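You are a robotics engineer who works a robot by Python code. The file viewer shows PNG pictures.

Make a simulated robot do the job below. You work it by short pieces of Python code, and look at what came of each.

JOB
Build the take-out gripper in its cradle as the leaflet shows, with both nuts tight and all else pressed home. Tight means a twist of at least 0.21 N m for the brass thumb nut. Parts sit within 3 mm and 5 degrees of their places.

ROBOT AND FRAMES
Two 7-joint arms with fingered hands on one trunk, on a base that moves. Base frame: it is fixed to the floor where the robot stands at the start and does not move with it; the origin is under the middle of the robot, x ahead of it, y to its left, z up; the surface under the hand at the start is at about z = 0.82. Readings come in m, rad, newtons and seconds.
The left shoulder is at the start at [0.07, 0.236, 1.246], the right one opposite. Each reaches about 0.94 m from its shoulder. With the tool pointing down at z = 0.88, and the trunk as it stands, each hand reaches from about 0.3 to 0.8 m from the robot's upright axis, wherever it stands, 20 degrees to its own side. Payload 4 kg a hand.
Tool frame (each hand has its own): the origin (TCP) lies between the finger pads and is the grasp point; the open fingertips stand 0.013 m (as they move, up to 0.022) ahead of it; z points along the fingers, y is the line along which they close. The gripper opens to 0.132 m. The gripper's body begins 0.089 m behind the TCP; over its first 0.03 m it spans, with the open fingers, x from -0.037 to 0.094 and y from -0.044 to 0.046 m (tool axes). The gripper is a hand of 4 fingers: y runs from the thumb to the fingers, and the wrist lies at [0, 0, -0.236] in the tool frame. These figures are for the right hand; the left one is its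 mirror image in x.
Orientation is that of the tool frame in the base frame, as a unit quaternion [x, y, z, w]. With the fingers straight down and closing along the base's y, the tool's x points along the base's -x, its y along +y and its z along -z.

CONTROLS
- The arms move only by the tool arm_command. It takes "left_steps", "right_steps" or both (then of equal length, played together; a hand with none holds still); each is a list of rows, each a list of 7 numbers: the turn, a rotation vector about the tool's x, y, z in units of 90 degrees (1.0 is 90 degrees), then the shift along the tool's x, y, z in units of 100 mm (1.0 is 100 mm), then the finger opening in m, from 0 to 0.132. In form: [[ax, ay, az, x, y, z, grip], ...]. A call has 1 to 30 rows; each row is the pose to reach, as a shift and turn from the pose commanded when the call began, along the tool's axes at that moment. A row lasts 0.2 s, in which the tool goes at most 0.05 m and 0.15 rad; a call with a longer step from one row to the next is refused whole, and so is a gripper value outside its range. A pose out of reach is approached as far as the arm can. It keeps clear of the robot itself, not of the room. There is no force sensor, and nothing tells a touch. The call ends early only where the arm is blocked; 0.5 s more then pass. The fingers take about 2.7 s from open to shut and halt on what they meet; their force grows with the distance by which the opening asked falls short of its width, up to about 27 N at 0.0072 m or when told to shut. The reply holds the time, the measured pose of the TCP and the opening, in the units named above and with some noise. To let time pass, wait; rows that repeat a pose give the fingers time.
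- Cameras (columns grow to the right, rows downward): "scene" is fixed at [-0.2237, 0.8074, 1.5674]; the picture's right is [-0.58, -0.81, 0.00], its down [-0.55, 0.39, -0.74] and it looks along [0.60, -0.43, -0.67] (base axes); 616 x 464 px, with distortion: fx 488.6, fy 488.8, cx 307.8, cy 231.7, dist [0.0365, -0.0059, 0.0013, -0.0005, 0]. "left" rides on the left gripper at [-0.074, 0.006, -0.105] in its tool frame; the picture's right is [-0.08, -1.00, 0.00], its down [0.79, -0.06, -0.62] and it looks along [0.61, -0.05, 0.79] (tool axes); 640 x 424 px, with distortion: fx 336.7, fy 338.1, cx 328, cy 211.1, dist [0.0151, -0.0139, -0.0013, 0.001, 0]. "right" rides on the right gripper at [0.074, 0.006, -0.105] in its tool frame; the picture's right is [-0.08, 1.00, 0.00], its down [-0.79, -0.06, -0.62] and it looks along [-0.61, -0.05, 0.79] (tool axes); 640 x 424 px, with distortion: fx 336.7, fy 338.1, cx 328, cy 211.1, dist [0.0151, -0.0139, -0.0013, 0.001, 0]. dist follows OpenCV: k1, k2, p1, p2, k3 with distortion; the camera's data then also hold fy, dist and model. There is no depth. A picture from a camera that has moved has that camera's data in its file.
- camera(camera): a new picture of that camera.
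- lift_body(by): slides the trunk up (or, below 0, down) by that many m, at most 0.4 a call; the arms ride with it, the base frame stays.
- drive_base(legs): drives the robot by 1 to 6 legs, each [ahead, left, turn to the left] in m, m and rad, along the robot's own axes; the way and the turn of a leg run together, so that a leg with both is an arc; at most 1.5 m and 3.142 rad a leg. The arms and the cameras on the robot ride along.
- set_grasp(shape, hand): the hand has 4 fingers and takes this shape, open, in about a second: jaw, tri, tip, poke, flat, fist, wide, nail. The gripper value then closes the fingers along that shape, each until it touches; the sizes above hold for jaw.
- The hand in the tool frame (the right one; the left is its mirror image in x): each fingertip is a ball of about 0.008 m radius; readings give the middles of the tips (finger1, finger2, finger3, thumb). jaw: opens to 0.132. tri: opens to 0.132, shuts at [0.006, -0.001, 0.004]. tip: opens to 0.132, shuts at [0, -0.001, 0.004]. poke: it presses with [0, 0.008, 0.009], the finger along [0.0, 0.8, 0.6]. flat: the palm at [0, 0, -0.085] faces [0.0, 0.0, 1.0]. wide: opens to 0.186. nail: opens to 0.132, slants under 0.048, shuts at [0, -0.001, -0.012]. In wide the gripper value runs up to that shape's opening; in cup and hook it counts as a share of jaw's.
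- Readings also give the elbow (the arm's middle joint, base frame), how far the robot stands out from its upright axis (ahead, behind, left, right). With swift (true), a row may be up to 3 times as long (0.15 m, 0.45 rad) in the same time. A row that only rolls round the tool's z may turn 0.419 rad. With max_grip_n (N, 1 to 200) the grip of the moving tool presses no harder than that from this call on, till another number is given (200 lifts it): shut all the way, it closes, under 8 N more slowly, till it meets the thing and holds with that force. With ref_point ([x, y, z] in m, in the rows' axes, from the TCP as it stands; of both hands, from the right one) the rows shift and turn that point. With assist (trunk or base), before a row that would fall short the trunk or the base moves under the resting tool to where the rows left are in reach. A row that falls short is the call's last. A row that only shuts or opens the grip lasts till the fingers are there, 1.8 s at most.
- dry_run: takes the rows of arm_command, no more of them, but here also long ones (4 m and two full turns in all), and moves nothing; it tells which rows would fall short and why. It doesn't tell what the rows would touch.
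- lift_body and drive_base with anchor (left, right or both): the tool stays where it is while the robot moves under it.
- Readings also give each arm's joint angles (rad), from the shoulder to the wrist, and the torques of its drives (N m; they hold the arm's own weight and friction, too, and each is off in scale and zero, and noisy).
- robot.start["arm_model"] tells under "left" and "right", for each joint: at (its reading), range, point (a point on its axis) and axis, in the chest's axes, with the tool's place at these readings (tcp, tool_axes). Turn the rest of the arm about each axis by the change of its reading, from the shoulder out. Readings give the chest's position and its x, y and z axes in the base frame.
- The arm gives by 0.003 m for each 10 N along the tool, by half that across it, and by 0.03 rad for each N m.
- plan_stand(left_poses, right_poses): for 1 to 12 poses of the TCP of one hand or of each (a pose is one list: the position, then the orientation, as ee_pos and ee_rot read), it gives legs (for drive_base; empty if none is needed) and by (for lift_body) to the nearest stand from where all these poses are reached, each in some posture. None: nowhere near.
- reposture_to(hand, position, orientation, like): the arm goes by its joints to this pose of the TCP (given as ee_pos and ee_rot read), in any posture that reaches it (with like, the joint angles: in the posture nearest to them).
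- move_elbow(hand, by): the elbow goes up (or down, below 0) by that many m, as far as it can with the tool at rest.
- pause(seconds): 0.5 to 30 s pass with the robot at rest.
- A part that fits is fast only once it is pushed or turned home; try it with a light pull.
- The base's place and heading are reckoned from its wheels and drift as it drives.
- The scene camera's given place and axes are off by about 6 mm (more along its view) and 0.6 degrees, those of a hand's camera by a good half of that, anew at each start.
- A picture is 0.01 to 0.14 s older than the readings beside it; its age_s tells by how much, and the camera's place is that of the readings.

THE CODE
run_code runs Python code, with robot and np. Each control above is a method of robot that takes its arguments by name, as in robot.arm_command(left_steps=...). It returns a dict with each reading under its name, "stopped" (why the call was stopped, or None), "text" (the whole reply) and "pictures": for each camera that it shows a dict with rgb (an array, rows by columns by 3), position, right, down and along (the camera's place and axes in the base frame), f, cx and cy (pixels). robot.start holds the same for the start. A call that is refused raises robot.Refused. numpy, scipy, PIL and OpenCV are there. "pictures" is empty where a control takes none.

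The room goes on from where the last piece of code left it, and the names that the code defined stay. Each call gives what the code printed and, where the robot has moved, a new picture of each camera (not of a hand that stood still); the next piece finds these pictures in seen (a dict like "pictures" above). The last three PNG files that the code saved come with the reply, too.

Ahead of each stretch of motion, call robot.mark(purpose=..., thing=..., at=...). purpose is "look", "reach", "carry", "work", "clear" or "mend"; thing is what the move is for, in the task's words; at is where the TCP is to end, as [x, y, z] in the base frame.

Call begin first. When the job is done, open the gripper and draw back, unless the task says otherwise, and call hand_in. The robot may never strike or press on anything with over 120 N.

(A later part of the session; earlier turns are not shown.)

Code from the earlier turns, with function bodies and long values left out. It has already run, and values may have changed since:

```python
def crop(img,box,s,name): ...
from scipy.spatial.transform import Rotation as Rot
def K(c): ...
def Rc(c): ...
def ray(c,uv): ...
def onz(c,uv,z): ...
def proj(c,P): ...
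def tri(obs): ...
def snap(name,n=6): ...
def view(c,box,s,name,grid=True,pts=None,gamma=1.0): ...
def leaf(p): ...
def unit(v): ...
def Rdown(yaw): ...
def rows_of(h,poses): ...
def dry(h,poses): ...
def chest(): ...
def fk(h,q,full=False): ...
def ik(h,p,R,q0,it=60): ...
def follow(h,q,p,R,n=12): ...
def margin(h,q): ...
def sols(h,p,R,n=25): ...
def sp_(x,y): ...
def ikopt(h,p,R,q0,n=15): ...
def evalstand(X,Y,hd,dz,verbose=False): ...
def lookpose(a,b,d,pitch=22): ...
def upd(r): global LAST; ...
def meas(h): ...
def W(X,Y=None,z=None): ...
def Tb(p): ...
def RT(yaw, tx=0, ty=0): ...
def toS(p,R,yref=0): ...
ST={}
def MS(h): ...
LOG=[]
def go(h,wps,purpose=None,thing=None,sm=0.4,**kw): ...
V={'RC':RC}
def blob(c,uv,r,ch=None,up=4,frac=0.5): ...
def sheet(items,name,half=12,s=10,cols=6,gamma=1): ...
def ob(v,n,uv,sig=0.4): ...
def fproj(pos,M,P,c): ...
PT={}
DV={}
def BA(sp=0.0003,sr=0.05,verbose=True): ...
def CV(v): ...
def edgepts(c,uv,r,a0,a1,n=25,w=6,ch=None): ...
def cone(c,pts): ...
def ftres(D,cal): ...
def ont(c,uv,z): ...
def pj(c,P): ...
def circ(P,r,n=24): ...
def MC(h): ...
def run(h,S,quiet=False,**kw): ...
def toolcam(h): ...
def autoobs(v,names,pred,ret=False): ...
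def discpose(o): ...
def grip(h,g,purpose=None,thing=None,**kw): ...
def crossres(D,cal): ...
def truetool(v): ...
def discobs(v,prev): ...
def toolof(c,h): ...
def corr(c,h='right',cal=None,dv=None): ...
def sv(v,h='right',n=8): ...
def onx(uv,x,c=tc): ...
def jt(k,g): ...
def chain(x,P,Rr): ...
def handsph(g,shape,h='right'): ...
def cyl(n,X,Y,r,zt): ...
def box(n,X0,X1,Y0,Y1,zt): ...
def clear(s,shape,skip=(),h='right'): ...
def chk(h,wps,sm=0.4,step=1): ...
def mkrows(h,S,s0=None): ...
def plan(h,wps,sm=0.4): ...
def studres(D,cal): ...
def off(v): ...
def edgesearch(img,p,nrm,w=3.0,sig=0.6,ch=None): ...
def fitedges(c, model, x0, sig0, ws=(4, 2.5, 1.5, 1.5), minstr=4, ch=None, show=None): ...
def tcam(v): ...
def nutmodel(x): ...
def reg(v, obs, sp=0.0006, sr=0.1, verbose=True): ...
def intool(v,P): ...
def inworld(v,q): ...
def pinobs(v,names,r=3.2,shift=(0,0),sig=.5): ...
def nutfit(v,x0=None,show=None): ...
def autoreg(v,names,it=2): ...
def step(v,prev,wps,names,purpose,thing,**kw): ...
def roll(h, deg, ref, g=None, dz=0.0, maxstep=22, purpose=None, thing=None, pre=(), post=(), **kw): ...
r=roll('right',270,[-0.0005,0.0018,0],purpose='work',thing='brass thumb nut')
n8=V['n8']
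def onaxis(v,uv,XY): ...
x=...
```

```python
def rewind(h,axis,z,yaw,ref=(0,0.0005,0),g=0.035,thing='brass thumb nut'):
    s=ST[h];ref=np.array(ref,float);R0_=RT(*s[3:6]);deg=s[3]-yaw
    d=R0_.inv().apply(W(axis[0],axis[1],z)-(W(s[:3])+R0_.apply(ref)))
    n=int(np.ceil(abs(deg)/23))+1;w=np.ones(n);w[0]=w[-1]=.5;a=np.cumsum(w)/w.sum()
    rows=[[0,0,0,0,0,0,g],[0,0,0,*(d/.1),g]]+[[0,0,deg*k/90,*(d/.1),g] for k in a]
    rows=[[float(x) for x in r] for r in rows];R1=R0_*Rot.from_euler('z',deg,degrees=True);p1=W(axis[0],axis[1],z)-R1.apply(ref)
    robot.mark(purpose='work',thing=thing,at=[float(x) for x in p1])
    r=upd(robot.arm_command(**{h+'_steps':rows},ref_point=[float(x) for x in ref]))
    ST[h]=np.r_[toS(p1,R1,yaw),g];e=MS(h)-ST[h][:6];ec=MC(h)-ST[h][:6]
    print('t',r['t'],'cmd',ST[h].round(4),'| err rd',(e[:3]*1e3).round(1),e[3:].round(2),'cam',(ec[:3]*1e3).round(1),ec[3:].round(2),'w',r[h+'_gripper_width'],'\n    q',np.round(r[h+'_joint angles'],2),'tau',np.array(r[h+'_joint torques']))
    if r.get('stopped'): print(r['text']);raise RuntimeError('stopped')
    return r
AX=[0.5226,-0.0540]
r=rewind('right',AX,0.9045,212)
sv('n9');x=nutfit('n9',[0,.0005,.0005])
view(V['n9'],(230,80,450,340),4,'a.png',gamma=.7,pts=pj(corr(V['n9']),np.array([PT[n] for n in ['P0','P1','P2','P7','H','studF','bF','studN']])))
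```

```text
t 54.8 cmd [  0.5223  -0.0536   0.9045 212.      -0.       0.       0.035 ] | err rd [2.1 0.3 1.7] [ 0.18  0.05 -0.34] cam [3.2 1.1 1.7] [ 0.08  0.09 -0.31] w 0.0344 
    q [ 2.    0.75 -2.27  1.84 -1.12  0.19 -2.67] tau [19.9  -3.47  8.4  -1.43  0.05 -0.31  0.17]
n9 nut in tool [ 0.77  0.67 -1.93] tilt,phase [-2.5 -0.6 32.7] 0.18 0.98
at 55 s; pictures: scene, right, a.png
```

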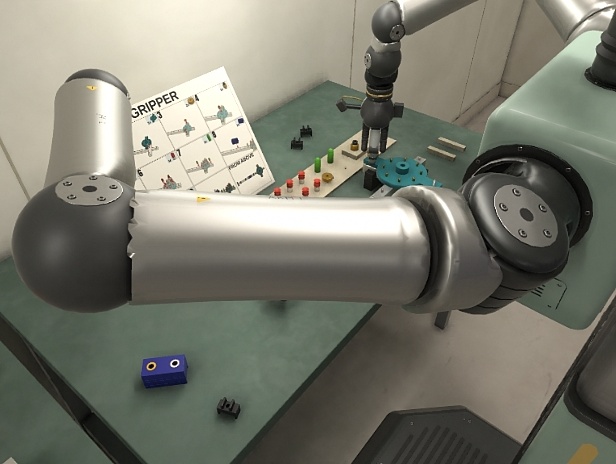

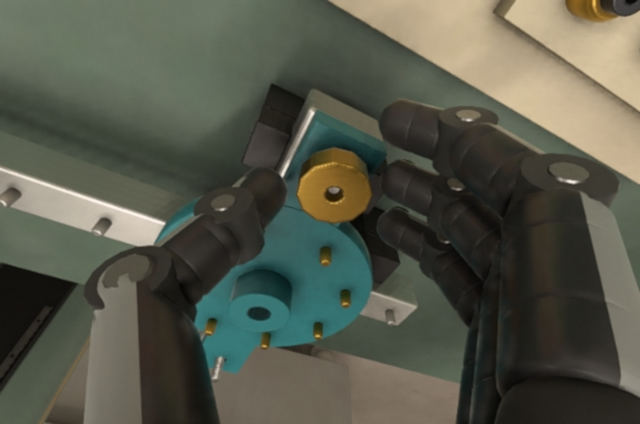

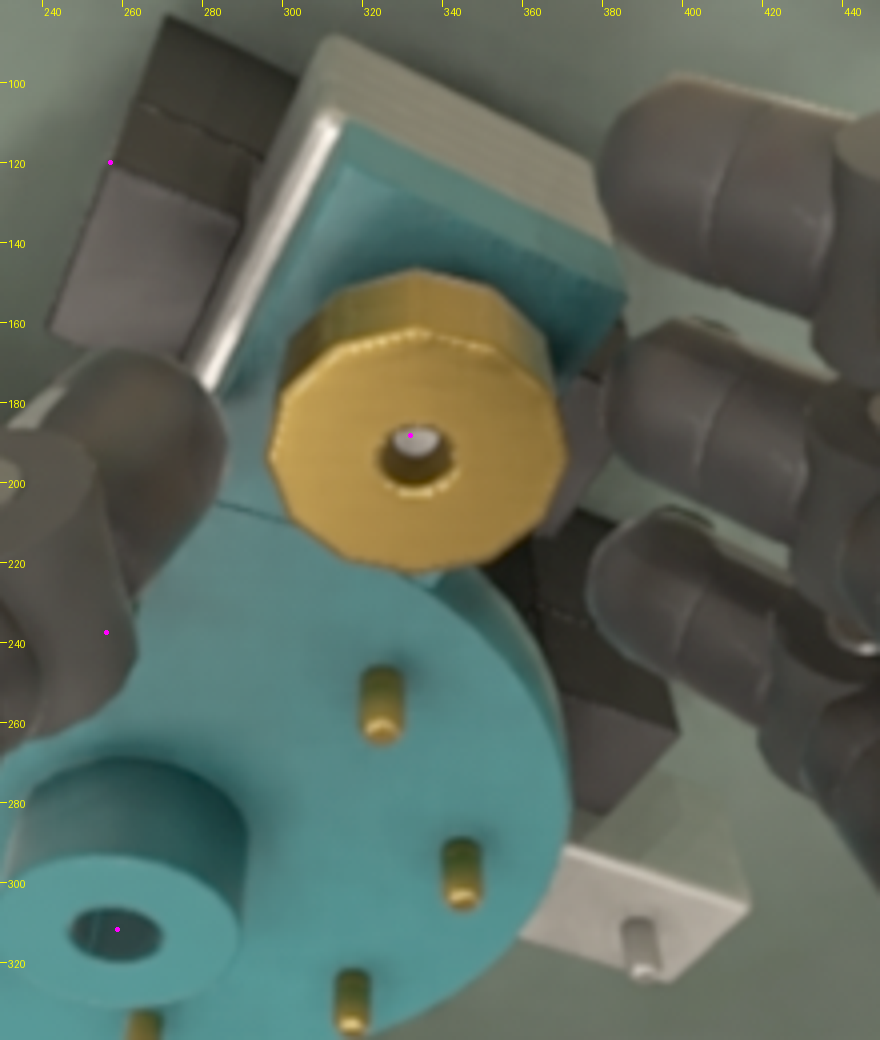

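```python
def phase(v):
    x=nutfit(v,[0,.0015,.0005]);return np.degrees(x[5])%30
r=roll('right',150,[-0.0002,0.0012,0],g=0.018,pre=[0.018],dz=-0.0004,purpose='work',thing='brass thumb nut',max_grip_n=16)
sv('n10');ph=phase('n10')
if abs(r['right_joint torques'][6]-.17)<.15:
    r=roll('right',160,[-0.0002,0.0012,0],dz=-0.0004,purpose='work',thing='brass thumb nut')
    sv('n11');ph=phase('n11')
sheet([(v,V[v],(337,192)) for v in ['n9','n10','n11'] if v in V],'a.png',half=44,s=6,gamma=.8)
```

```text
t 57.7 cmd [ 0.5238 -0.0554  0.9041 62.     -0.      0.      0.018 ] | err rd [ 1.5  0.6 -0.3] [-0.4  -0.12 -0.3 ] cam [1.8 0.2 0.8] [-0.4  -0.09 -0.36] w 0.0212 
    q [ 1.87  0.82 -2.07  1.82 -1.26  0.13 -0.09] tau [18.72 -2.82  8.28 -0.29 -0.55 -0.2   0.2 ]
n10 nut in tool [-0.29  1.57 -1.34] tilt,phase [-1.8  0.3 34.1] 0.17 1.0
t 60.0 cmd [  0.5216  -0.0543   0.9037 -98.      -0.       0.       0.018 ] | err rd [1.1 0.6 2. ] [ 0.22 -0.1  -0.06] cam [0.5 1.5 0.6] [ 0.04 -0.04  0.01] w 0.0186 
    q [ 1.83  0.83 -2.    1.82 -1.3   0.11  2.68] tau [20.25 -2.79  8.43 -0.91 -0.32 -0.78  0.19]
n11 nut in tool [ 1.54  2.13 -3.14] tilt,phase [-1.4 -1.2  7.2] 0.16 0.98
at 60 s; pictures: scene, right, a.png
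```

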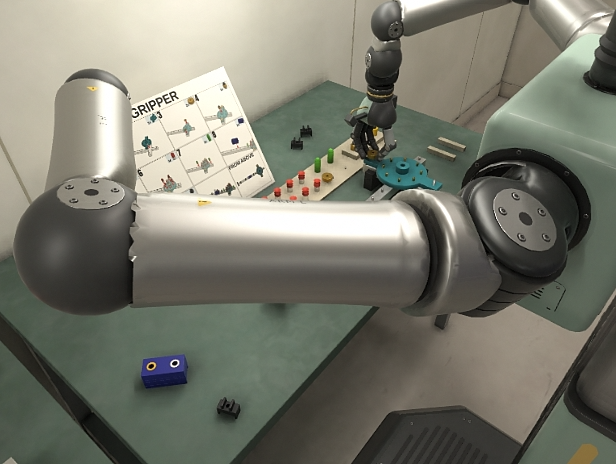

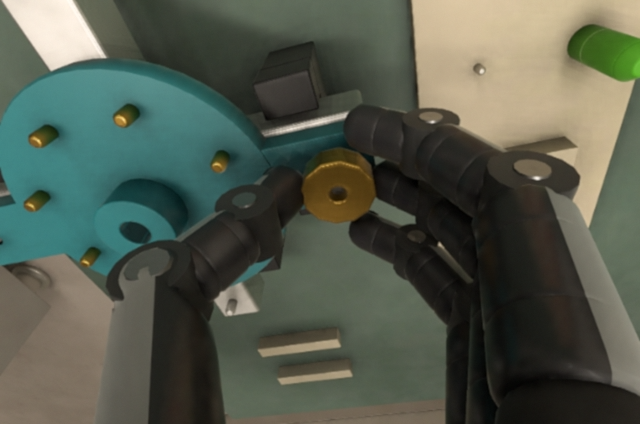

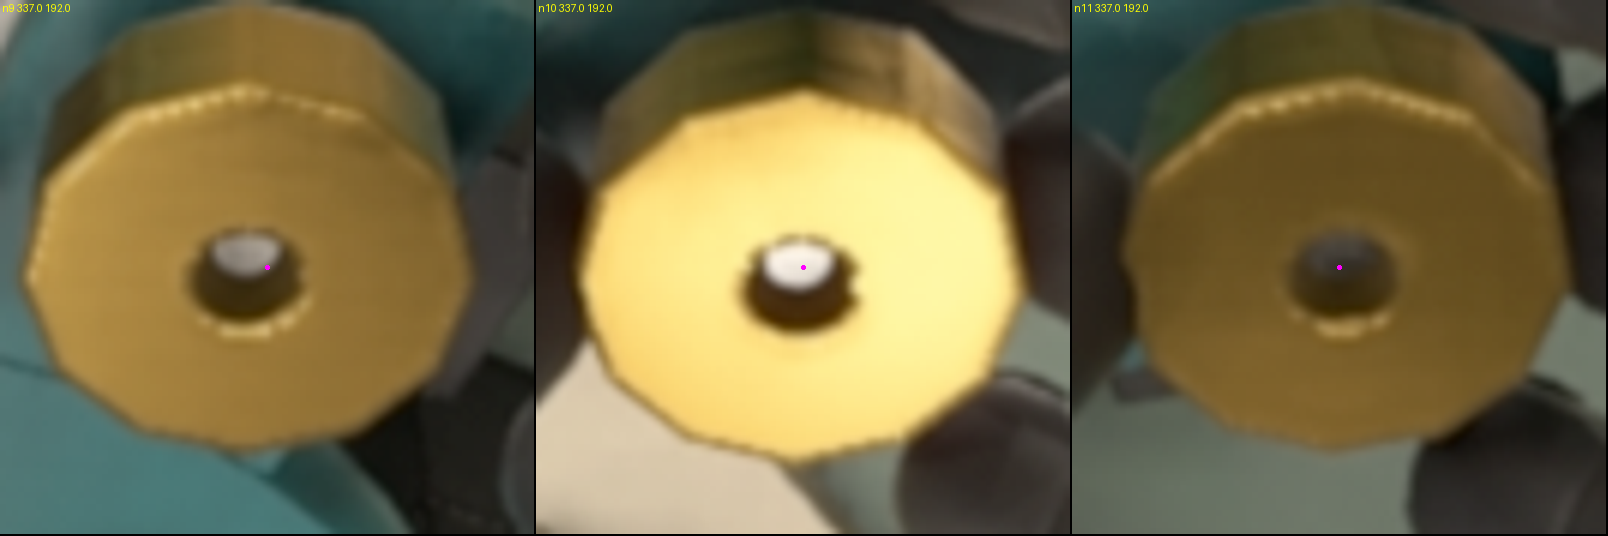

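```python
def stroke(tag,parts,ref=[-0.0002,0.0012,0],gn=16):
    for i,a in enumerate(parts):
        r=roll('right',a,ref,g=0.018,pre=[0.018] if i==0 else [],dz=-a/360*.001,purpose='work',thing='brass thumb nut',max_grip_n=gn)
        v='%s_%d'%(tag,i);sv(v);phase(v)
        if abs(r['right_joint torques'][6]-.17)>.14: print('torque up');break
    sheet([(v,V[v],(337,192)) for v in V if v.startswith(tag+'_')],'a.png',half=44,s=4,gamma=.8)
r=rewind('right',AX,0.9037,212)
sv('s3_a');phase('s3_a')
stroke('s3',[100,105,105])
```

```text
t 64.8 cmd [  0.5223  -0.0536   0.9037 212.      -0.       0.       0.035 ] | err rd [-0.  -0.5  2. ] [ 0.03  0.03 -0.23] cam [1.3 0.3 2.4] [ 0.18  0.13 -0.24] w 0.0353 
    q [ 1.99  0.76 -2.26  1.84 -1.12  0.18 -2.67] tau [19.52 -3.38  8.12 -1.47  0.01 -0.26  0.2 ]
s3_a nut in tool [ 1.23  1.81 -1.9 ] tilt,phase [-2.5 -0.6 15.8] 0.12 1.0
t 67.1 cmd [  0.524   -0.0544   0.9034 112.      -0.       0.       0.018 ] | err rd [2.4 1.4 0.7] [-0.34  0.16  0.01] cam [2.8 2.4 0.6] [-0.3   0.16 -0.12] w 0.0201 
    q [ 1.85  0.82 -2.04  1.82 -1.26  0.12 -0.97] tau [18.3  -1.5   7.89 -1.09 -1.03 -0.25  0.32]
s3_0 nut in tool [ 1.67  2.69 -2.55] tilt,phase [-0.6 -0.9 36.3] 0.11 0.98
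torque up
at 67 s; pictures: scene, right, a.png
```

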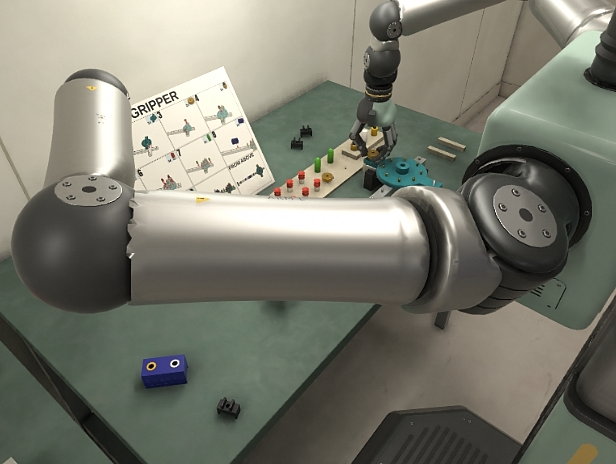

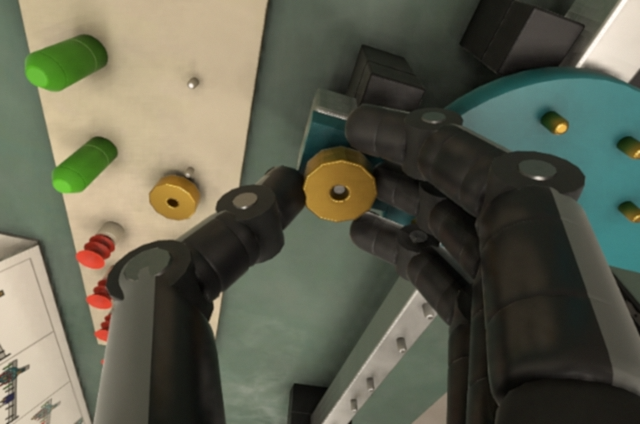

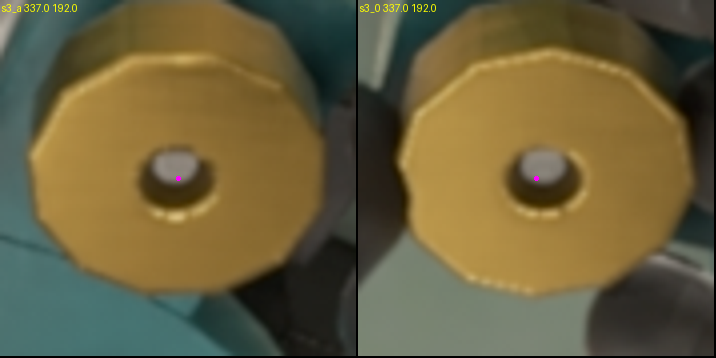

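```python
r=roll('right',20,[0.0,0.0018,0],g=0.016,pre=[0.016],maxstep=7,purpose='work',thing='brass thumb nut',max_grip_n=27)
sv('s3_1');phase('s3_1');print(r['right_fingertips'])
sheet([(v,V[v],(337,192)) for v in ['s3_0','s3_1']],'a.png',half=70,s=5,gamma=.7)
```

```text
t 68.5 cmd [ 0.5241 -0.055   0.9034 92.     -0.      0.      0.016 ] | err rd [2.3 2.2 2. ] [-0.01  0.07 -0.09] cam [3.2 1.  1.2] [-0.08  0.02 -0.13] w 0.0186 
    q [ 1.82  0.83 -2.    1.8  -1.3   0.11 -0.64] tau [17.77 -1.8   7.81 -0.37 -1.17 -0.12  0.21]
s3_1 nut in tool [ 0.79  2.66 -1.17] tilt,phase [-0.4 -0.6 34.3] 0.22 0.98
[[0.023, 0.0114, 0.0029], [0.0, 0.0211, 0.0056], [-0.0232, 0.0131, 0.0043], [0.0, -0.0166, 0.0036]]
at 68 s; pictures: scene, right, a.png
```

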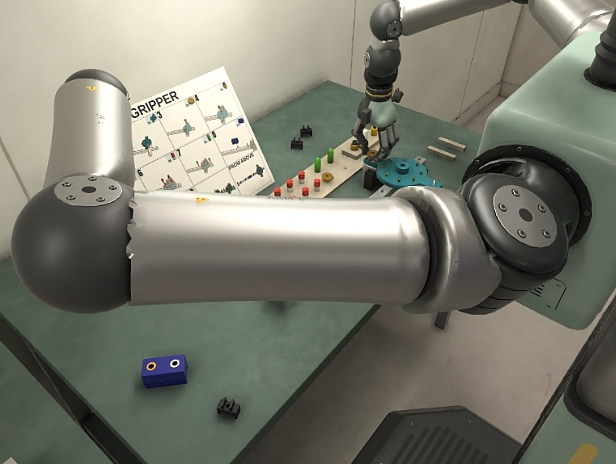

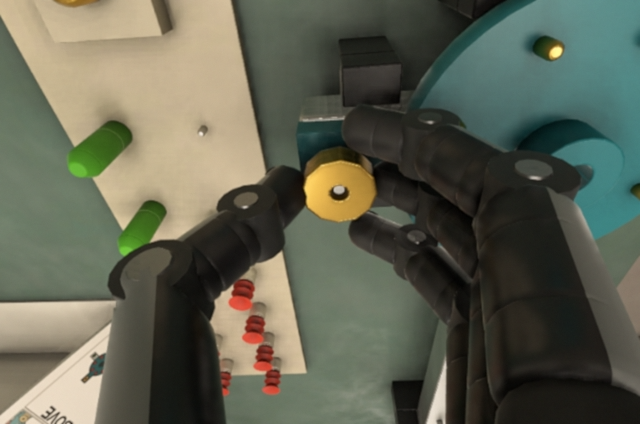

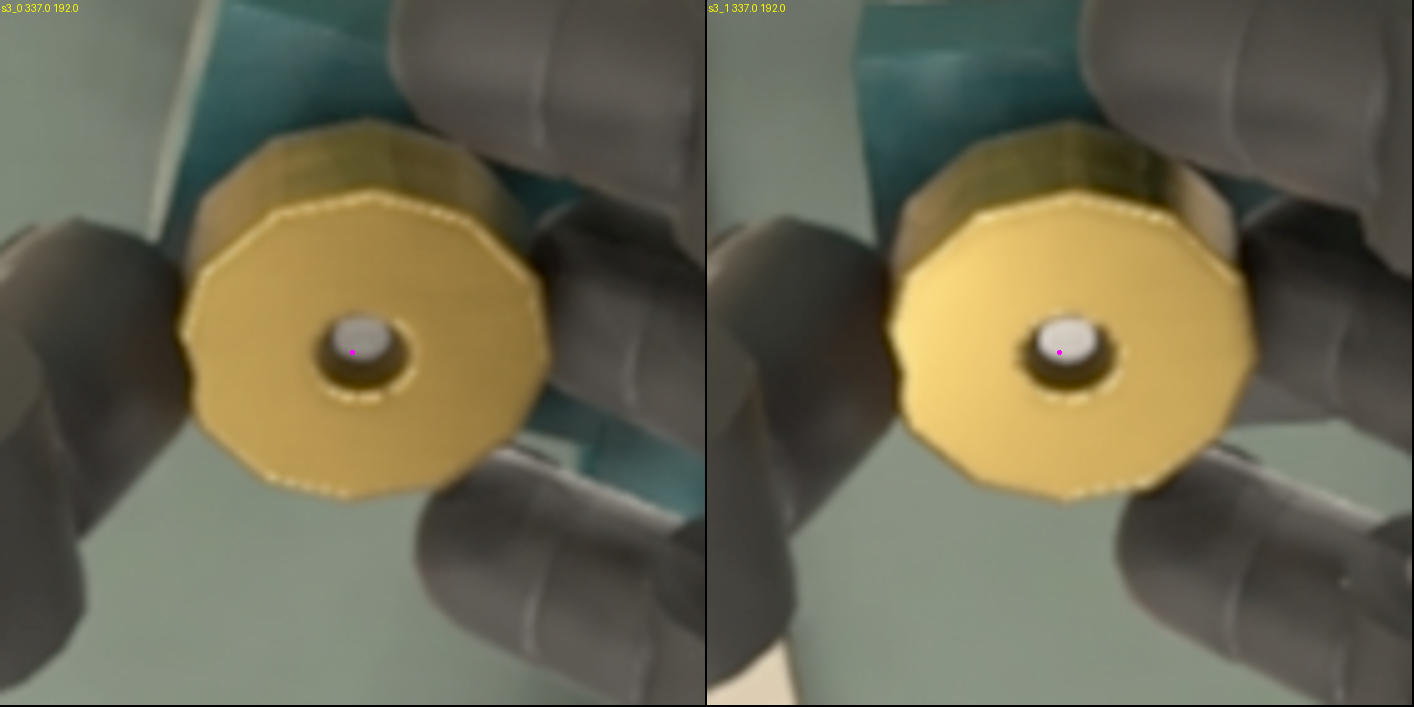

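```python
def stroke(tag,parts,ref=[0.0,0.0016,0],gn=27,close=False):
    for i,a in enumerate(parts):
        r=roll('right',a,ref,g=0.016,pre=[0.016] if (i==0 and close) else [],dz=-a/360*.001,purpose='work',thing='brass thumb nut',max_grip_n=gn,maxstep=18)
        v='%s_%d'%(tag,i);sv(v);phase(v)
        if abs(r['right_joint torques'][6]-.17)>.16: print('torque up');break
    sheet([(v,V[v],(337,192)) for v in V if v.startswith(tag+'_')],'a.png',half=50,s=4,gamma=.8)
stroke('s3b',[105,85])
```

```text
t 70.3 cmd [  0.5222  -0.0567   0.9031 -13.      -0.       0.       0.016 ] | err rd [ 0.9 -0.6  1.6] [-0.17  0.06 -0.25] cam [ 0.4 -0.   0.8] [-0.12  0.06 -0.11] w 0.0176 
    q [ 1.85  0.83 -2.04  1.82 -1.27  0.11  1.2 ] tau [17.67 -2.27  7.14  0.21 -0.47  0.03  0.19]
s3b_0 nut in tool [ 1.1   3.   -3.45] tilt,phase [-0.6 -1.4 31.8] 0.24 0.96
t 71.9 cmd [  0.5209  -0.0549   0.9029 -98.      -0.       0.       0.016 ] | err rd [0.6 0.6 2. ] [-0.03 -0.13 -0.22] cam [0.9 1.9 2.7] [ 0.    0.11 -0.25] w 0.0166 
    q [ 1.84  0.83 -2.03  1.82 -1.28  0.1   2.69] tau [19.13 -2.2   8.12 -0.49 -0.54 -0.7   0.24]
s3b_1 nut in tool [ 1.74  2.39 -2.76] tilt,phase [-1.3 -1.3 27.9] 0.16 0.96
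at 72 s; pictures: scene, right, a.png
```

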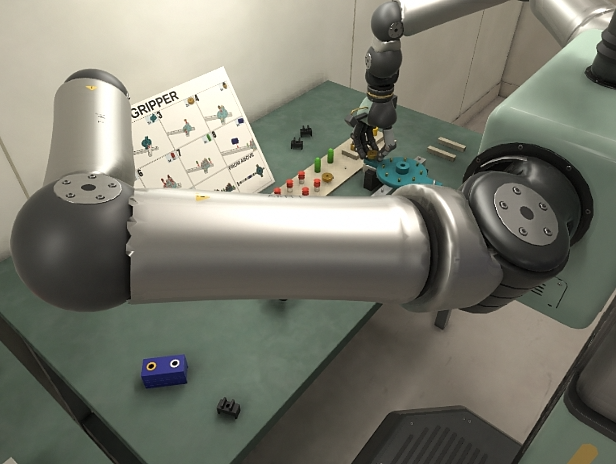

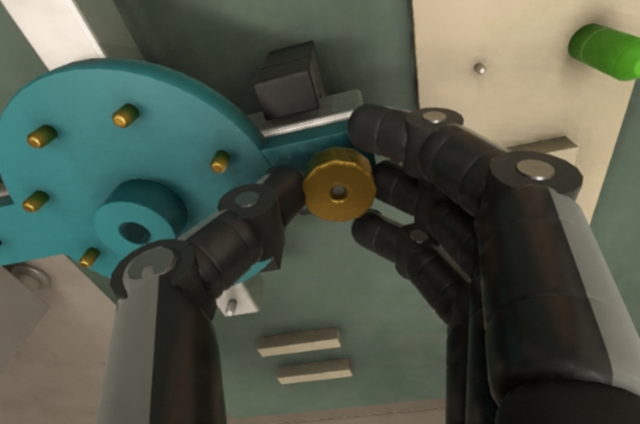

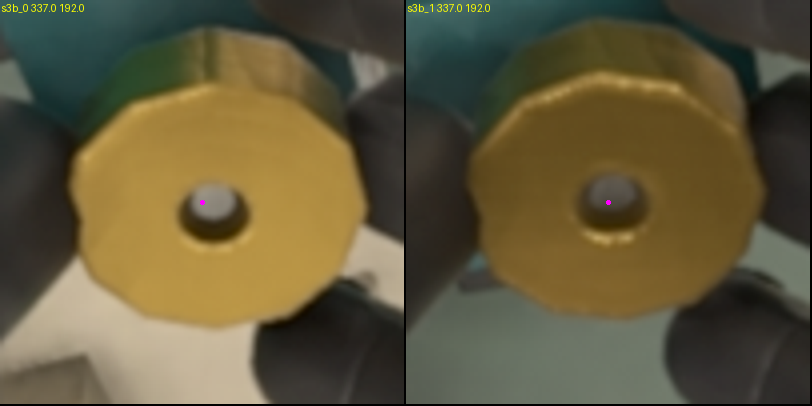

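```python
for v in ['n11','s3b_1']:
    DV[v]=np.zeros(6);autoreg(v,['P0','P1','P2','H','P7'],3)
for v in ['n8','n11','s3b_1']:
    x=nutfit(v,[0,.002,.0]);uv=proj(tcam(v),x[:3]);print(v,uv,onaxis(v,uv,PT['studF']),pj(CV(v),PT['studF']))
sheet([(v,V[v],pj(CV(v),PT['studF'])) for v in ['n8','n11','s3b_1']],'a.png',half=42,s=6,gamma=.6)
S=snap('scene',16);view(S,(345,125,405,185),12,'b.png',gamma=.6)
```

```text
n11 dv [-0.33  0.19 -0.73] [-0.02  0.03  0.  ] res [[-0.1, 0.4], [1.4, -0.2], [-0.7, -0.1], [0.0, -1.7], [-0.4, 0.7]]
true-cmd [0.52 1.34 0.57] [ 0.13 -0.1  -0.03]
s3b_1 dv [ 0.01  0.15 -1.62] [-0.01  0.02  0.05] res [[-0.1, 0.6], [1.1, -0.3], [-0.9, -0.2], [0.1, -1.6], [-0.2, 0.9]]
true-cmd [0.81 1.44 0.73] [ 0.03 -0.03 -0.24]
n8 nut in tool [ 0.08  3.09 -1.52] tilt,phase [-1.2 -1.2 31.7] 0.17 0.96
n8 [340.5097 194.5518] (np.float64(0.9063693140150453), np.float64(0.00015531901908949426)) [339.7583 188.1755]
n11 nut in tool [ 1.54  2.13 -3.14] tilt,phase [-1.3 -1.2  7.1] 0.17 0.98
n11 [337.766  194.0743] (np.float64(0.9052280118639209), np.float64(9.095478800905407e-05)) [337.8217 189.3098]
s3b_1 nut in tool [ 1.73  2.37 -2.77] tilt,phase [-1.3 -1.2 27.6] 0.19 0.96
s3b_1 [338.3774 192.9698] (np.float64(0.9046162518961907), np.float64(0.0001918433580887495)) [338.72   189.1181]
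at 72 s; pictures: a.png, b.png
```

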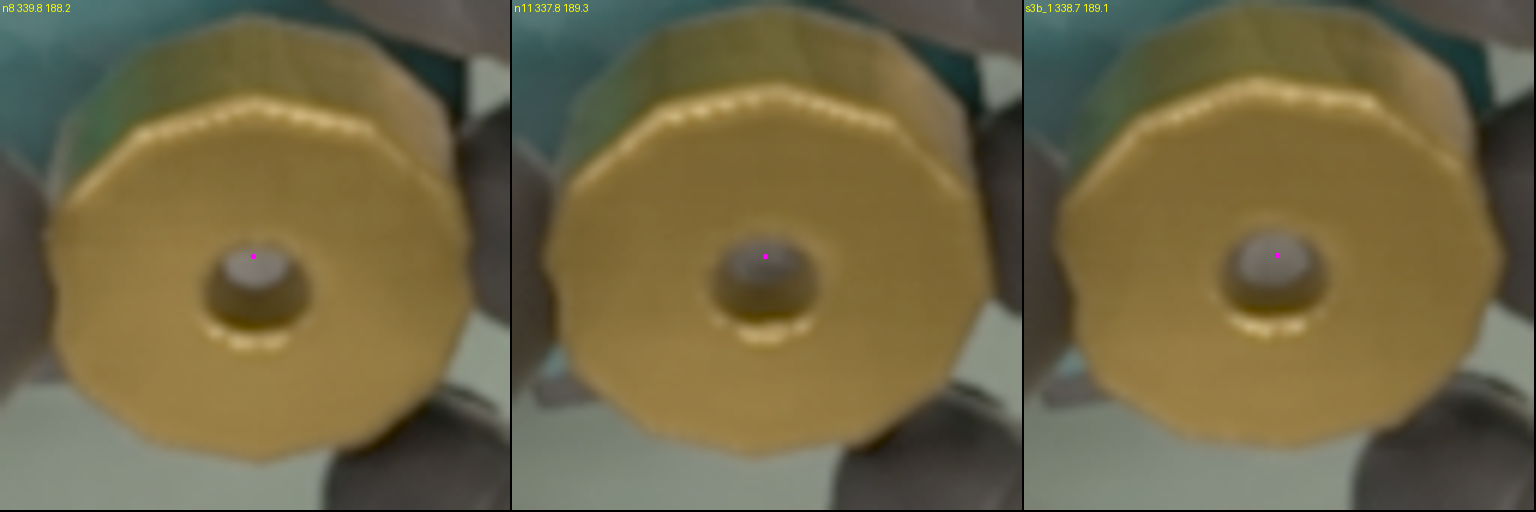

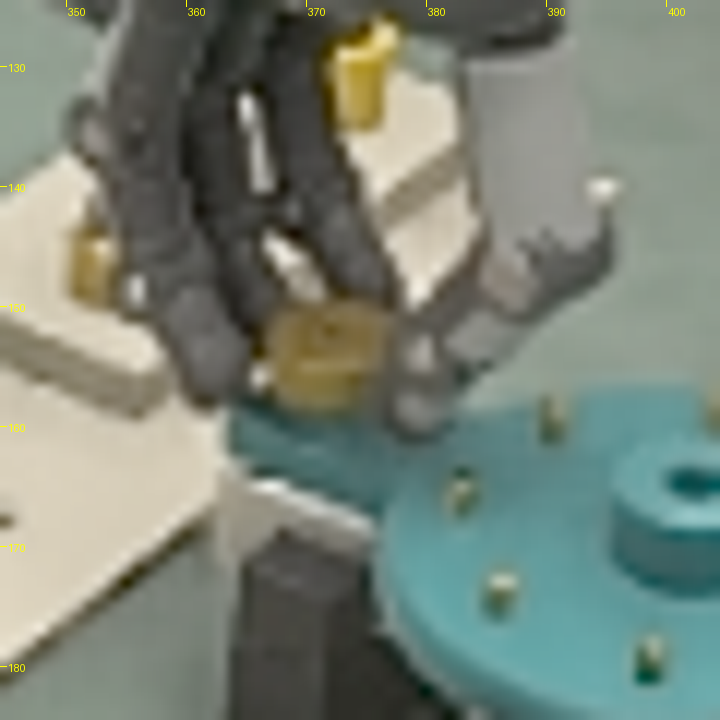

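```python
r=rewind('right',AX,0.9030,212)
sv('s4_a');phase('s4_a')
stroke('s4',[105,105,100],close=True)
```

```text
t 76.7 cmd [  0.5223  -0.0536   0.903  212.      -0.       0.       0.035 ] | err rd [ 2.   1.  -0.4] [ 0.03  0.03 -0.23] cam [0.7 1.9 1.2] [ 0.05  0.02 -0.19] w 0.0352 
    q [ 1.97  0.77 -2.23  1.84 -1.14  0.18 -2.68] tau [19.83 -3.37  7.8  -1.63 -0.14 -0.32  0.15]
s4_a nut in tool [ 1.29  1.86 -2.4 ] tilt,phase [-2.7 -0.7 36.7] 0.18 0.98
t 79.4 cmd [  0.5247  -0.0545   0.9027 107.      -0.       0.       0.016 ] | err rd [0.9 1.6 1.6] [-0.15  0.08  0.08] cam [2.  0.  1.3] [-0.14  0.12  0.02] w 0.0181 
    q [ 1.85  0.82 -2.04  1.82 -1.27  0.12 -0.89] tau [19.53 -2.03  7.88 -0.65 -0.95 -0.45  0.17]
s4_0 nut in tool [ 0.98  2.17 -2.13] tilt,phase [-0.6 -0.6 35.5] 0.15 0.87
t 81.3 cmd [ 0.5232 -0.0565  0.9024  2.     -0.      0.      0.016 ] | err rd [2.2 0.8 1. ] [-0.2   0.19 -0.37] cam [0.4 0.2 1.8] [-0.04  0.03 -0.37] w 0.0178 
    q [ 1.87  0.82 -2.07  1.82 -1.26  0.12  0.95] tau [18.51 -2.64  7.44  0.01 -0.47 -0.12  0.22]
s4_1 nut in tool [ 1.57  2.17 -3.5 ] tilt,phase [-1.  -1.1 35.8] 0.26 0.98
t 83.4 cmd [  0.5216  -0.0547   0.9021 -98.      -0.       0.       0.016 ] | err rd [1.8 0.5 0.4] [ 0.06 -0.19 -0.13] cam [1.1 2.1 2. ] [ 0.1  -0.11 -0.05] w 0.0169 
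    q [ 1.83  0.83 -2.02  1.82 -1.28  0.11  2.68] tau [19.16 -2.52  8.21 -0.27 -0.33 -0.26  0.07]
s4_2 nut in tool [ 1.73  1.88 -2.8 ] tilt,phase [-1.5 -1.3 33.6] 0.17 0.98
at 83 s; pictures: scene, a.png
```

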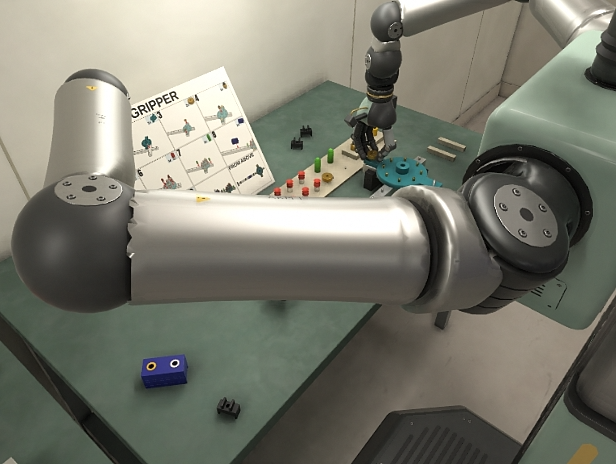

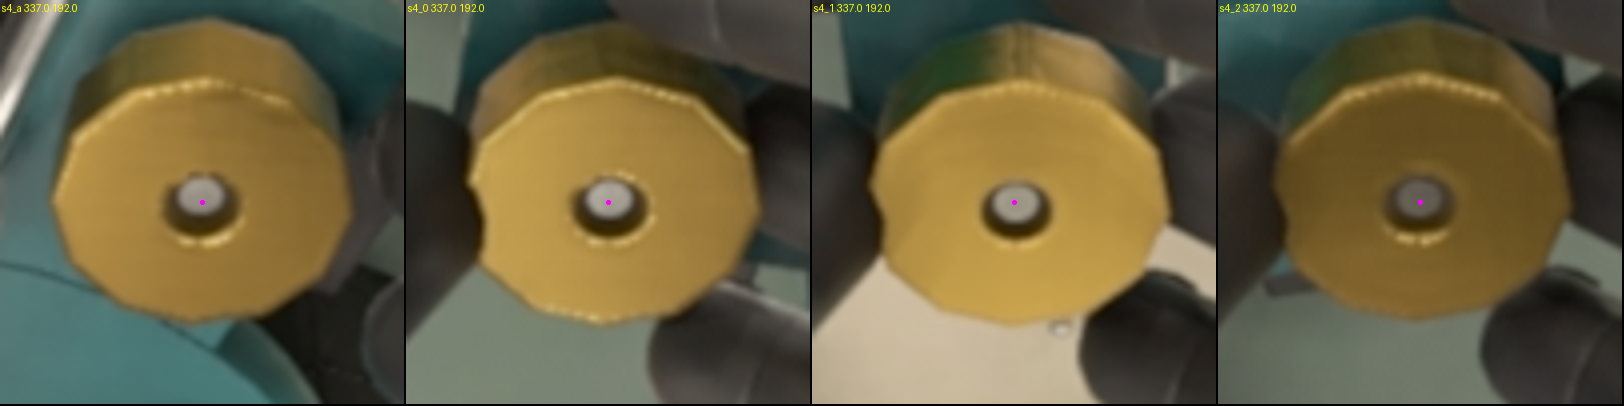

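```python
r=rewind('right',AX,0.9024,212)
sv('s5_a');phase('s5_a')
stroke('s5',[105,105,100],close=True)
```

```text
t 88.2 cmd [  0.5223  -0.0536   0.9024 212.      -0.       0.       0.035 ] | err rd [ 1.4 -1.6  0.5] [ 0.13  0.03 -0.23] cam [1.  0.3 0.1] [ 0.11  0.13 -0.39] w 0.0361 
    q [ 1.99  0.76 -2.25  1.85 -1.13  0.18 -2.67] tau [18.86 -2.67  8.52 -0.95  0.04 -0.45  0.16]
s5_a nut in tool [ 1.56  1.19 -1.99] tilt,phase [-2.3 -0.6 14. ] 0.09 0.98
t 91.1 cmd [  0.5247  -0.0545   0.9021 107.      -0.       0.       0.016 ] | err rd [-0.4  1.8  2.2] [-0.31  0.24 -0.08] cam [1.6 1.6 1. ] [-0.23  0.1  -0.15] w 0.0182 
    q [ 1.83  0.83 -2.02  1.81 -1.28  0.11 -0.89] tau [18.73 -2.37  8.05 -0.14 -0.64 -0.43  0.13]
s5_0 nut in tool [ 1.44  2.16 -1.82] tilt,phase [-0.5 -0.6 14.9] 0.13 0.89
t 93.0 cmd [ 0.5232 -0.0565  0.9018  2.     -0.      0.      0.016 ] | err rd [1.  0.7 0.4] [-0.09  0.19 -0.37] cam [0.1 0.2 0.3] [-0.08  0.19 -0.24] w 0.0174 
    q [ 1.84  0.83 -2.04  1.82 -1.27  0.1   0.94] tau [18.83 -2.25  8.02  0.69 -0.72  0.04  0.1 ]
s5_1 nut in tool [ 1.72  2.42 -3.03] tilt,phase [-1.7 -0.7 13.8] 0.21 0.91
t 94.8 cmd [  0.5216  -0.0547   0.9015 -98.      -0.       0.       0.016 ] | err rd [ 1.1 -0.9  2.9] [-0.11 -0.03 -0.16] cam [ 2.  -0.3  2.4] [-0.07 -0.12 -0.21] w 0.0177 
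    q [ 1.85  0.83 -2.03  1.82 -1.28  0.12  2.69] tau [18.73 -2.5   8.48 -1.01 -0.22 -0.64  0.33]
s5_2 nut in tool [ 1.99  2.09 -1.93] tilt,phase [-1.9 -1.7  8.8] 0.24 0.93
at 95 s; pictures: scene, a.png
```

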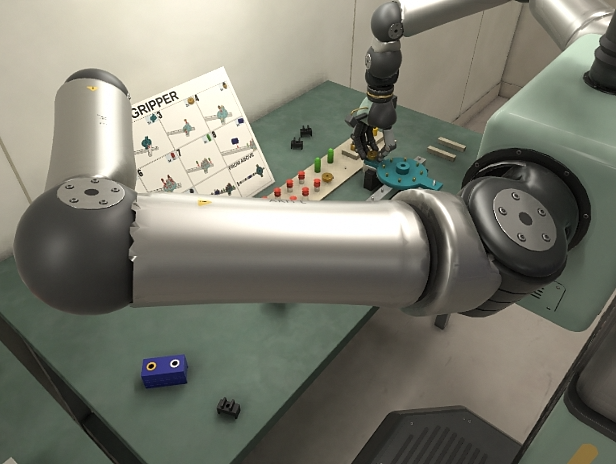

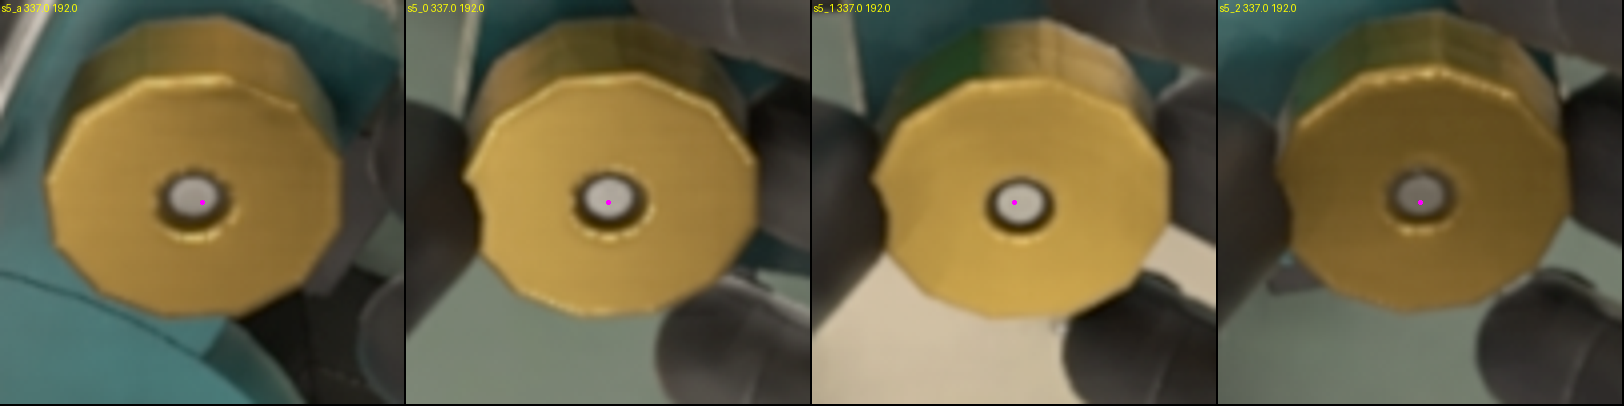

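```python
r=roll('right',12,[0,0.0016,0],maxstep=6,purpose='work',thing='brass thumb nut')
sv('s5_3');phase('s5_3');print(r['right_fingertips'])
sheet([(v,V[v],(337,192)) for v in ['s5_2','s5_3']],'a.png',half=70,s=5,gamma=.7)
```

```text
t 95.7 cmd [   0.5217   -0.0544    0.9015 -110.       -0.        0.        0.016 ] | err rd [ 1.  -1.1  3. ] [-0.03  0.16 -0.31] cam [1.8 0.6 1.3] [-0.03  0.18 -0.36] w 0.0174 
    q [ 1.83  0.83 -2.    1.82 -1.3   0.1   2.9 ] tau [17.88 -2.05  8.68 -1.03 -0.01 -0.45  0.25]
s5_3 nut in tool [ 2.33  1.98 -1.9 ] tilt,phase [-1.8 -1.1  6. ] 0.22 0.96
[[0.0237, 0.0143, 0.0036], [-0.0004, 0.0214, 0.0058], [-0.0228, 0.013, 0.0053], [-0.0007, -0.0185, 0.0043]]
at 96 s; pictures: scene, right, a.png
```

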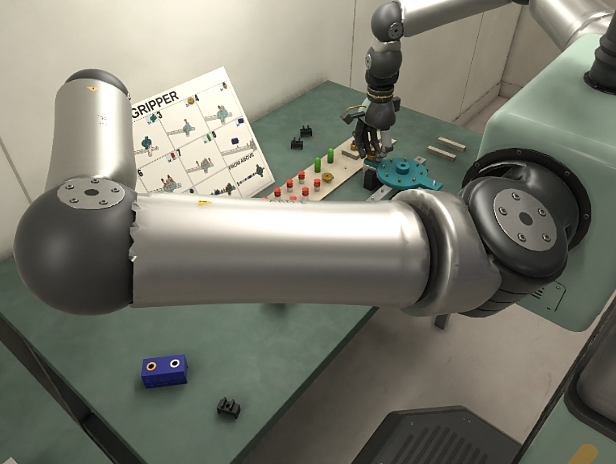

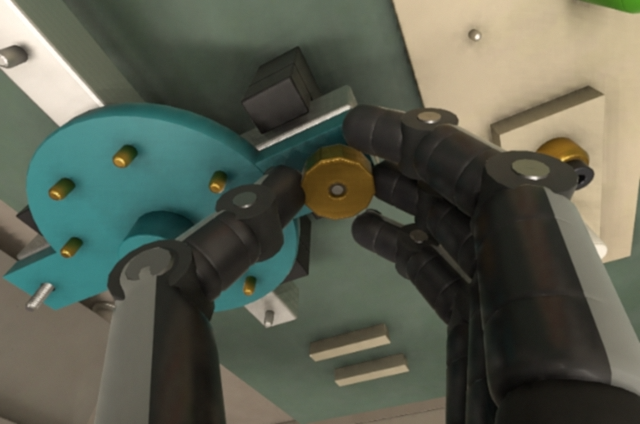

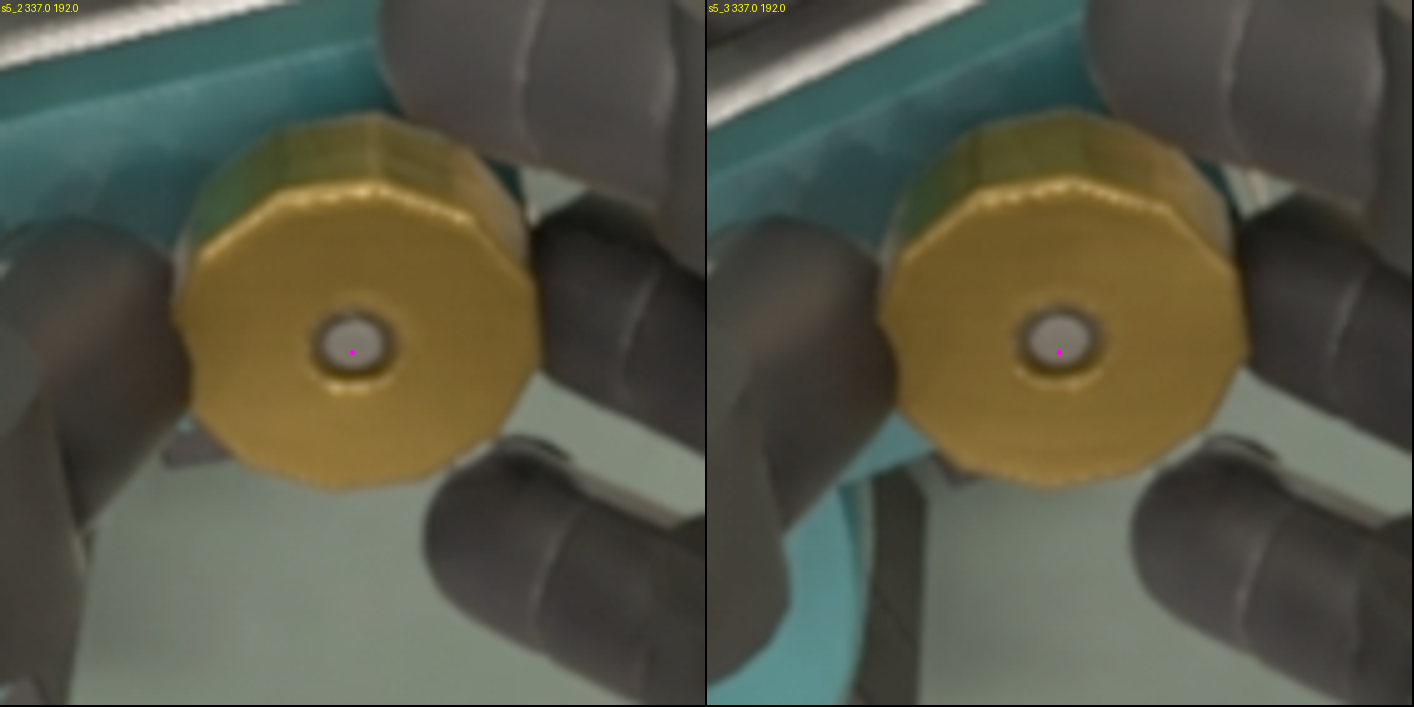

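```python
r=rewind('right',AX,0.9022,205)
sv('s6_a');phase('s6_a')
r=roll('right',45,[0,0.0016,0],g=0.014,pre=[0.014],dz=-0.0008,maxstep=12,purpose='work',thing='brass thumb nut',max_grip_n=27)
sv('s6_0');phase('s6_0');print(r['right_fingertips'])
sheet([(v,V[v],(337,192)) for v in ['s6_a','s6_0']],'a.png',half=70,s=5,gamma=.7)
```

```text
t 100.6 cmd [  0.5224  -0.0535   0.9022 205.      -0.       0.       0.035 ] | err rd [1.8 1.1 1.2] [ 0.24  0.02 -0.23] cam [ 1.5  1.4 -0.4] [ 0.09 -0.04 -0.25] w 0.0354 
    q [ 1.95  0.78 -2.2   1.83 -1.16  0.17 -2.56] tau [20.26 -2.54  8.41 -0.48 -0.04 -0.43  0.24]
s6_a nut in tool [ 0.61  1.   -1.61] tilt,phase [-2.1  0.3 -8.9] 0.11 1.0
t 102.9 cmd [  0.5236  -0.0535   0.9014 160.      -0.       0.       0.014 ] | err rd [0.1 3.4 1.1] [0.3  0.14 0.08] cam [1.9 3.6 1.7] [0.34 0.24 0.13] w 0.0178 
    q [ 1.88  0.81 -2.09  1.83 -1.23  0.13 -1.8 ] tau [19.03 -0.9   6.99 -3.55 -1.34 -1.55  0.23]
s6_0 nut in tool [ 1.75  3.33 -0.64] tilt,phase [-1.2 -0.5 39.8] 0.13 0.84
[[0.0225, 0.0097, 0.0025], [-0.0002, 0.0235, 0.0054], [-0.0225, 0.0076, 0.0025], [0.0, -0.0171, 0.0026]]
at 103 s; pictures: scene, right, a.png
```

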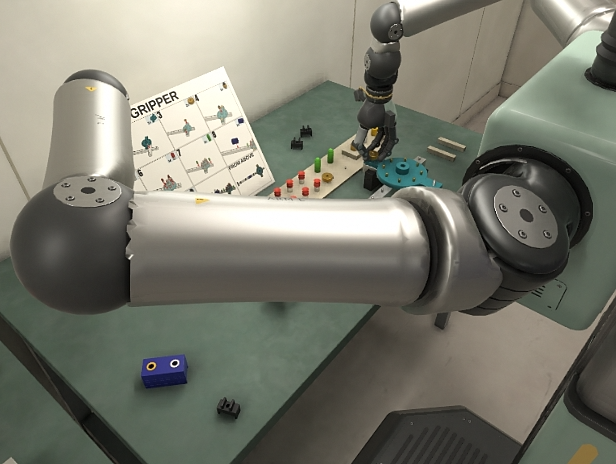

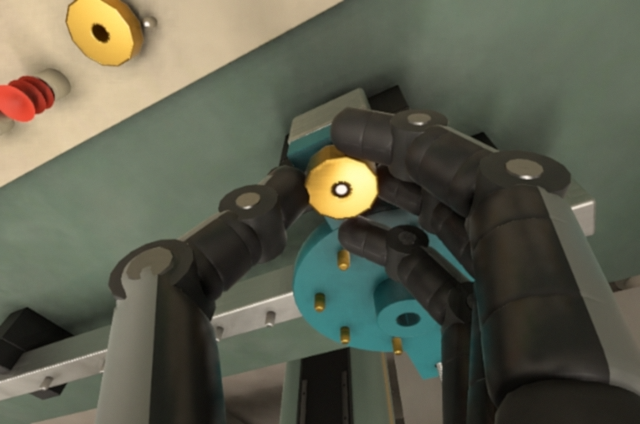

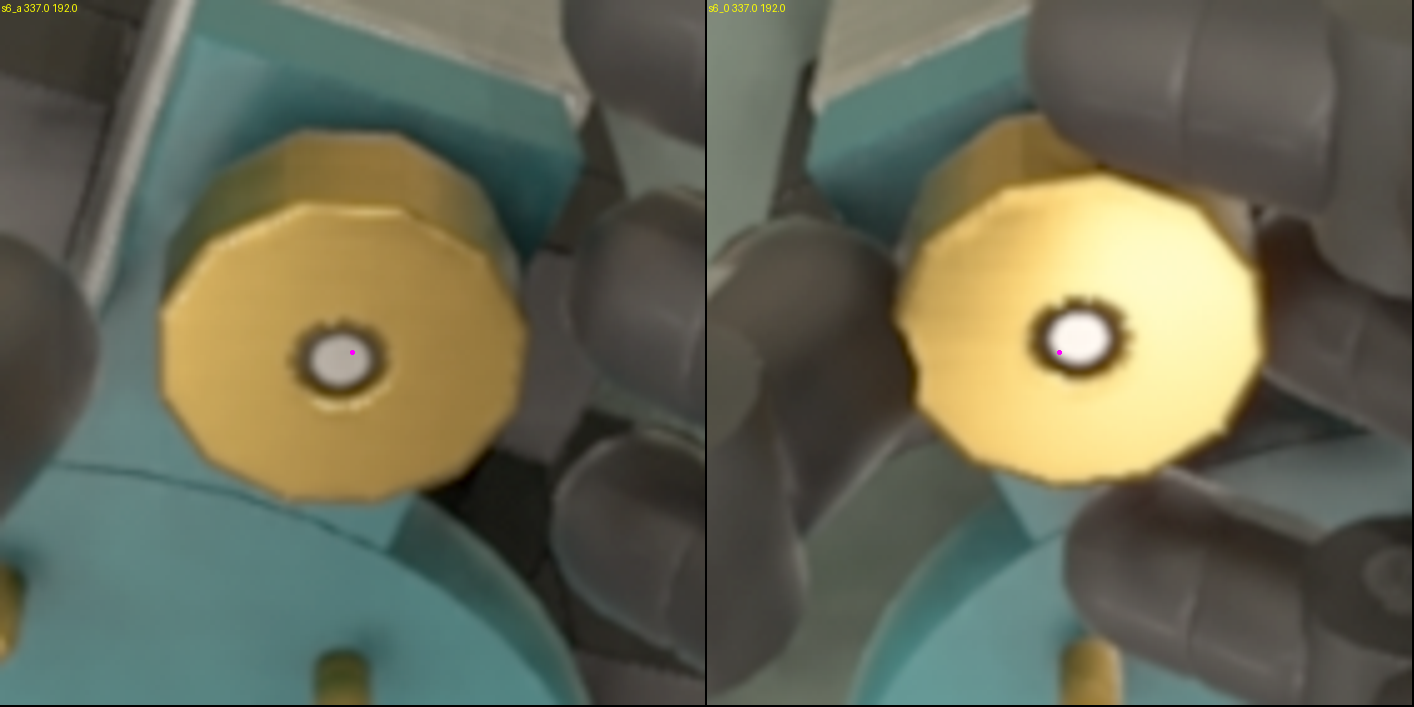

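```python
def wphase(v):
    x=nutfit(v,[0.001,.003,-.0005]);return (np.degrees(x[5])-toS(*truetool(v),V[v]['cmd'][3])[3])%30
w0=wphase('s6_0')
for i in range(1,4):
    r=roll('right',20,[0,0.0016,0],maxstep=10,purpose='work',thing='brass thumb nut')
    sv('s6_%d'%i);w=wphase('s6_%d'%i);d=(w-w0+4)%30-4;w0=w;print('   nut turned',round(d,1))
    if d<5: break
sheet([(v,V[v],(337,192)) for v in V if v.startswith('s6_')],'a.png',half=50,s=3,gamma=.7)
```

```text
s6_0 nut in tool [ 2.47  3.28 -1.73] tilt,phase [-1.7 -0.1 37.7] 0.17 0.89
t 104.0 cmd [  0.5241  -0.0538   0.9014 140.      -0.       0.       0.014 ] | err rd [ 5.1 -0.3  1.5] [ 0.63  0.36 -0.31] cam [ 5.  -1.5  1.3] [ 0.58  0.43 -0.42] w 0.0167 
    q [ 1.88  0.81 -2.08  1.82 -1.24  0.13 -1.47] tau [17.25 -2.52  7.33  1.37 -0.6   1.08  0.56]
s6_1 nut in tool [ 2.51  3.07 -2.5 ] tilt,phase [ -1.  -10.6  20.7] 0.19 0.58
   nut turned 2.8
at 104 s; pictures: scene, right, a.png
```

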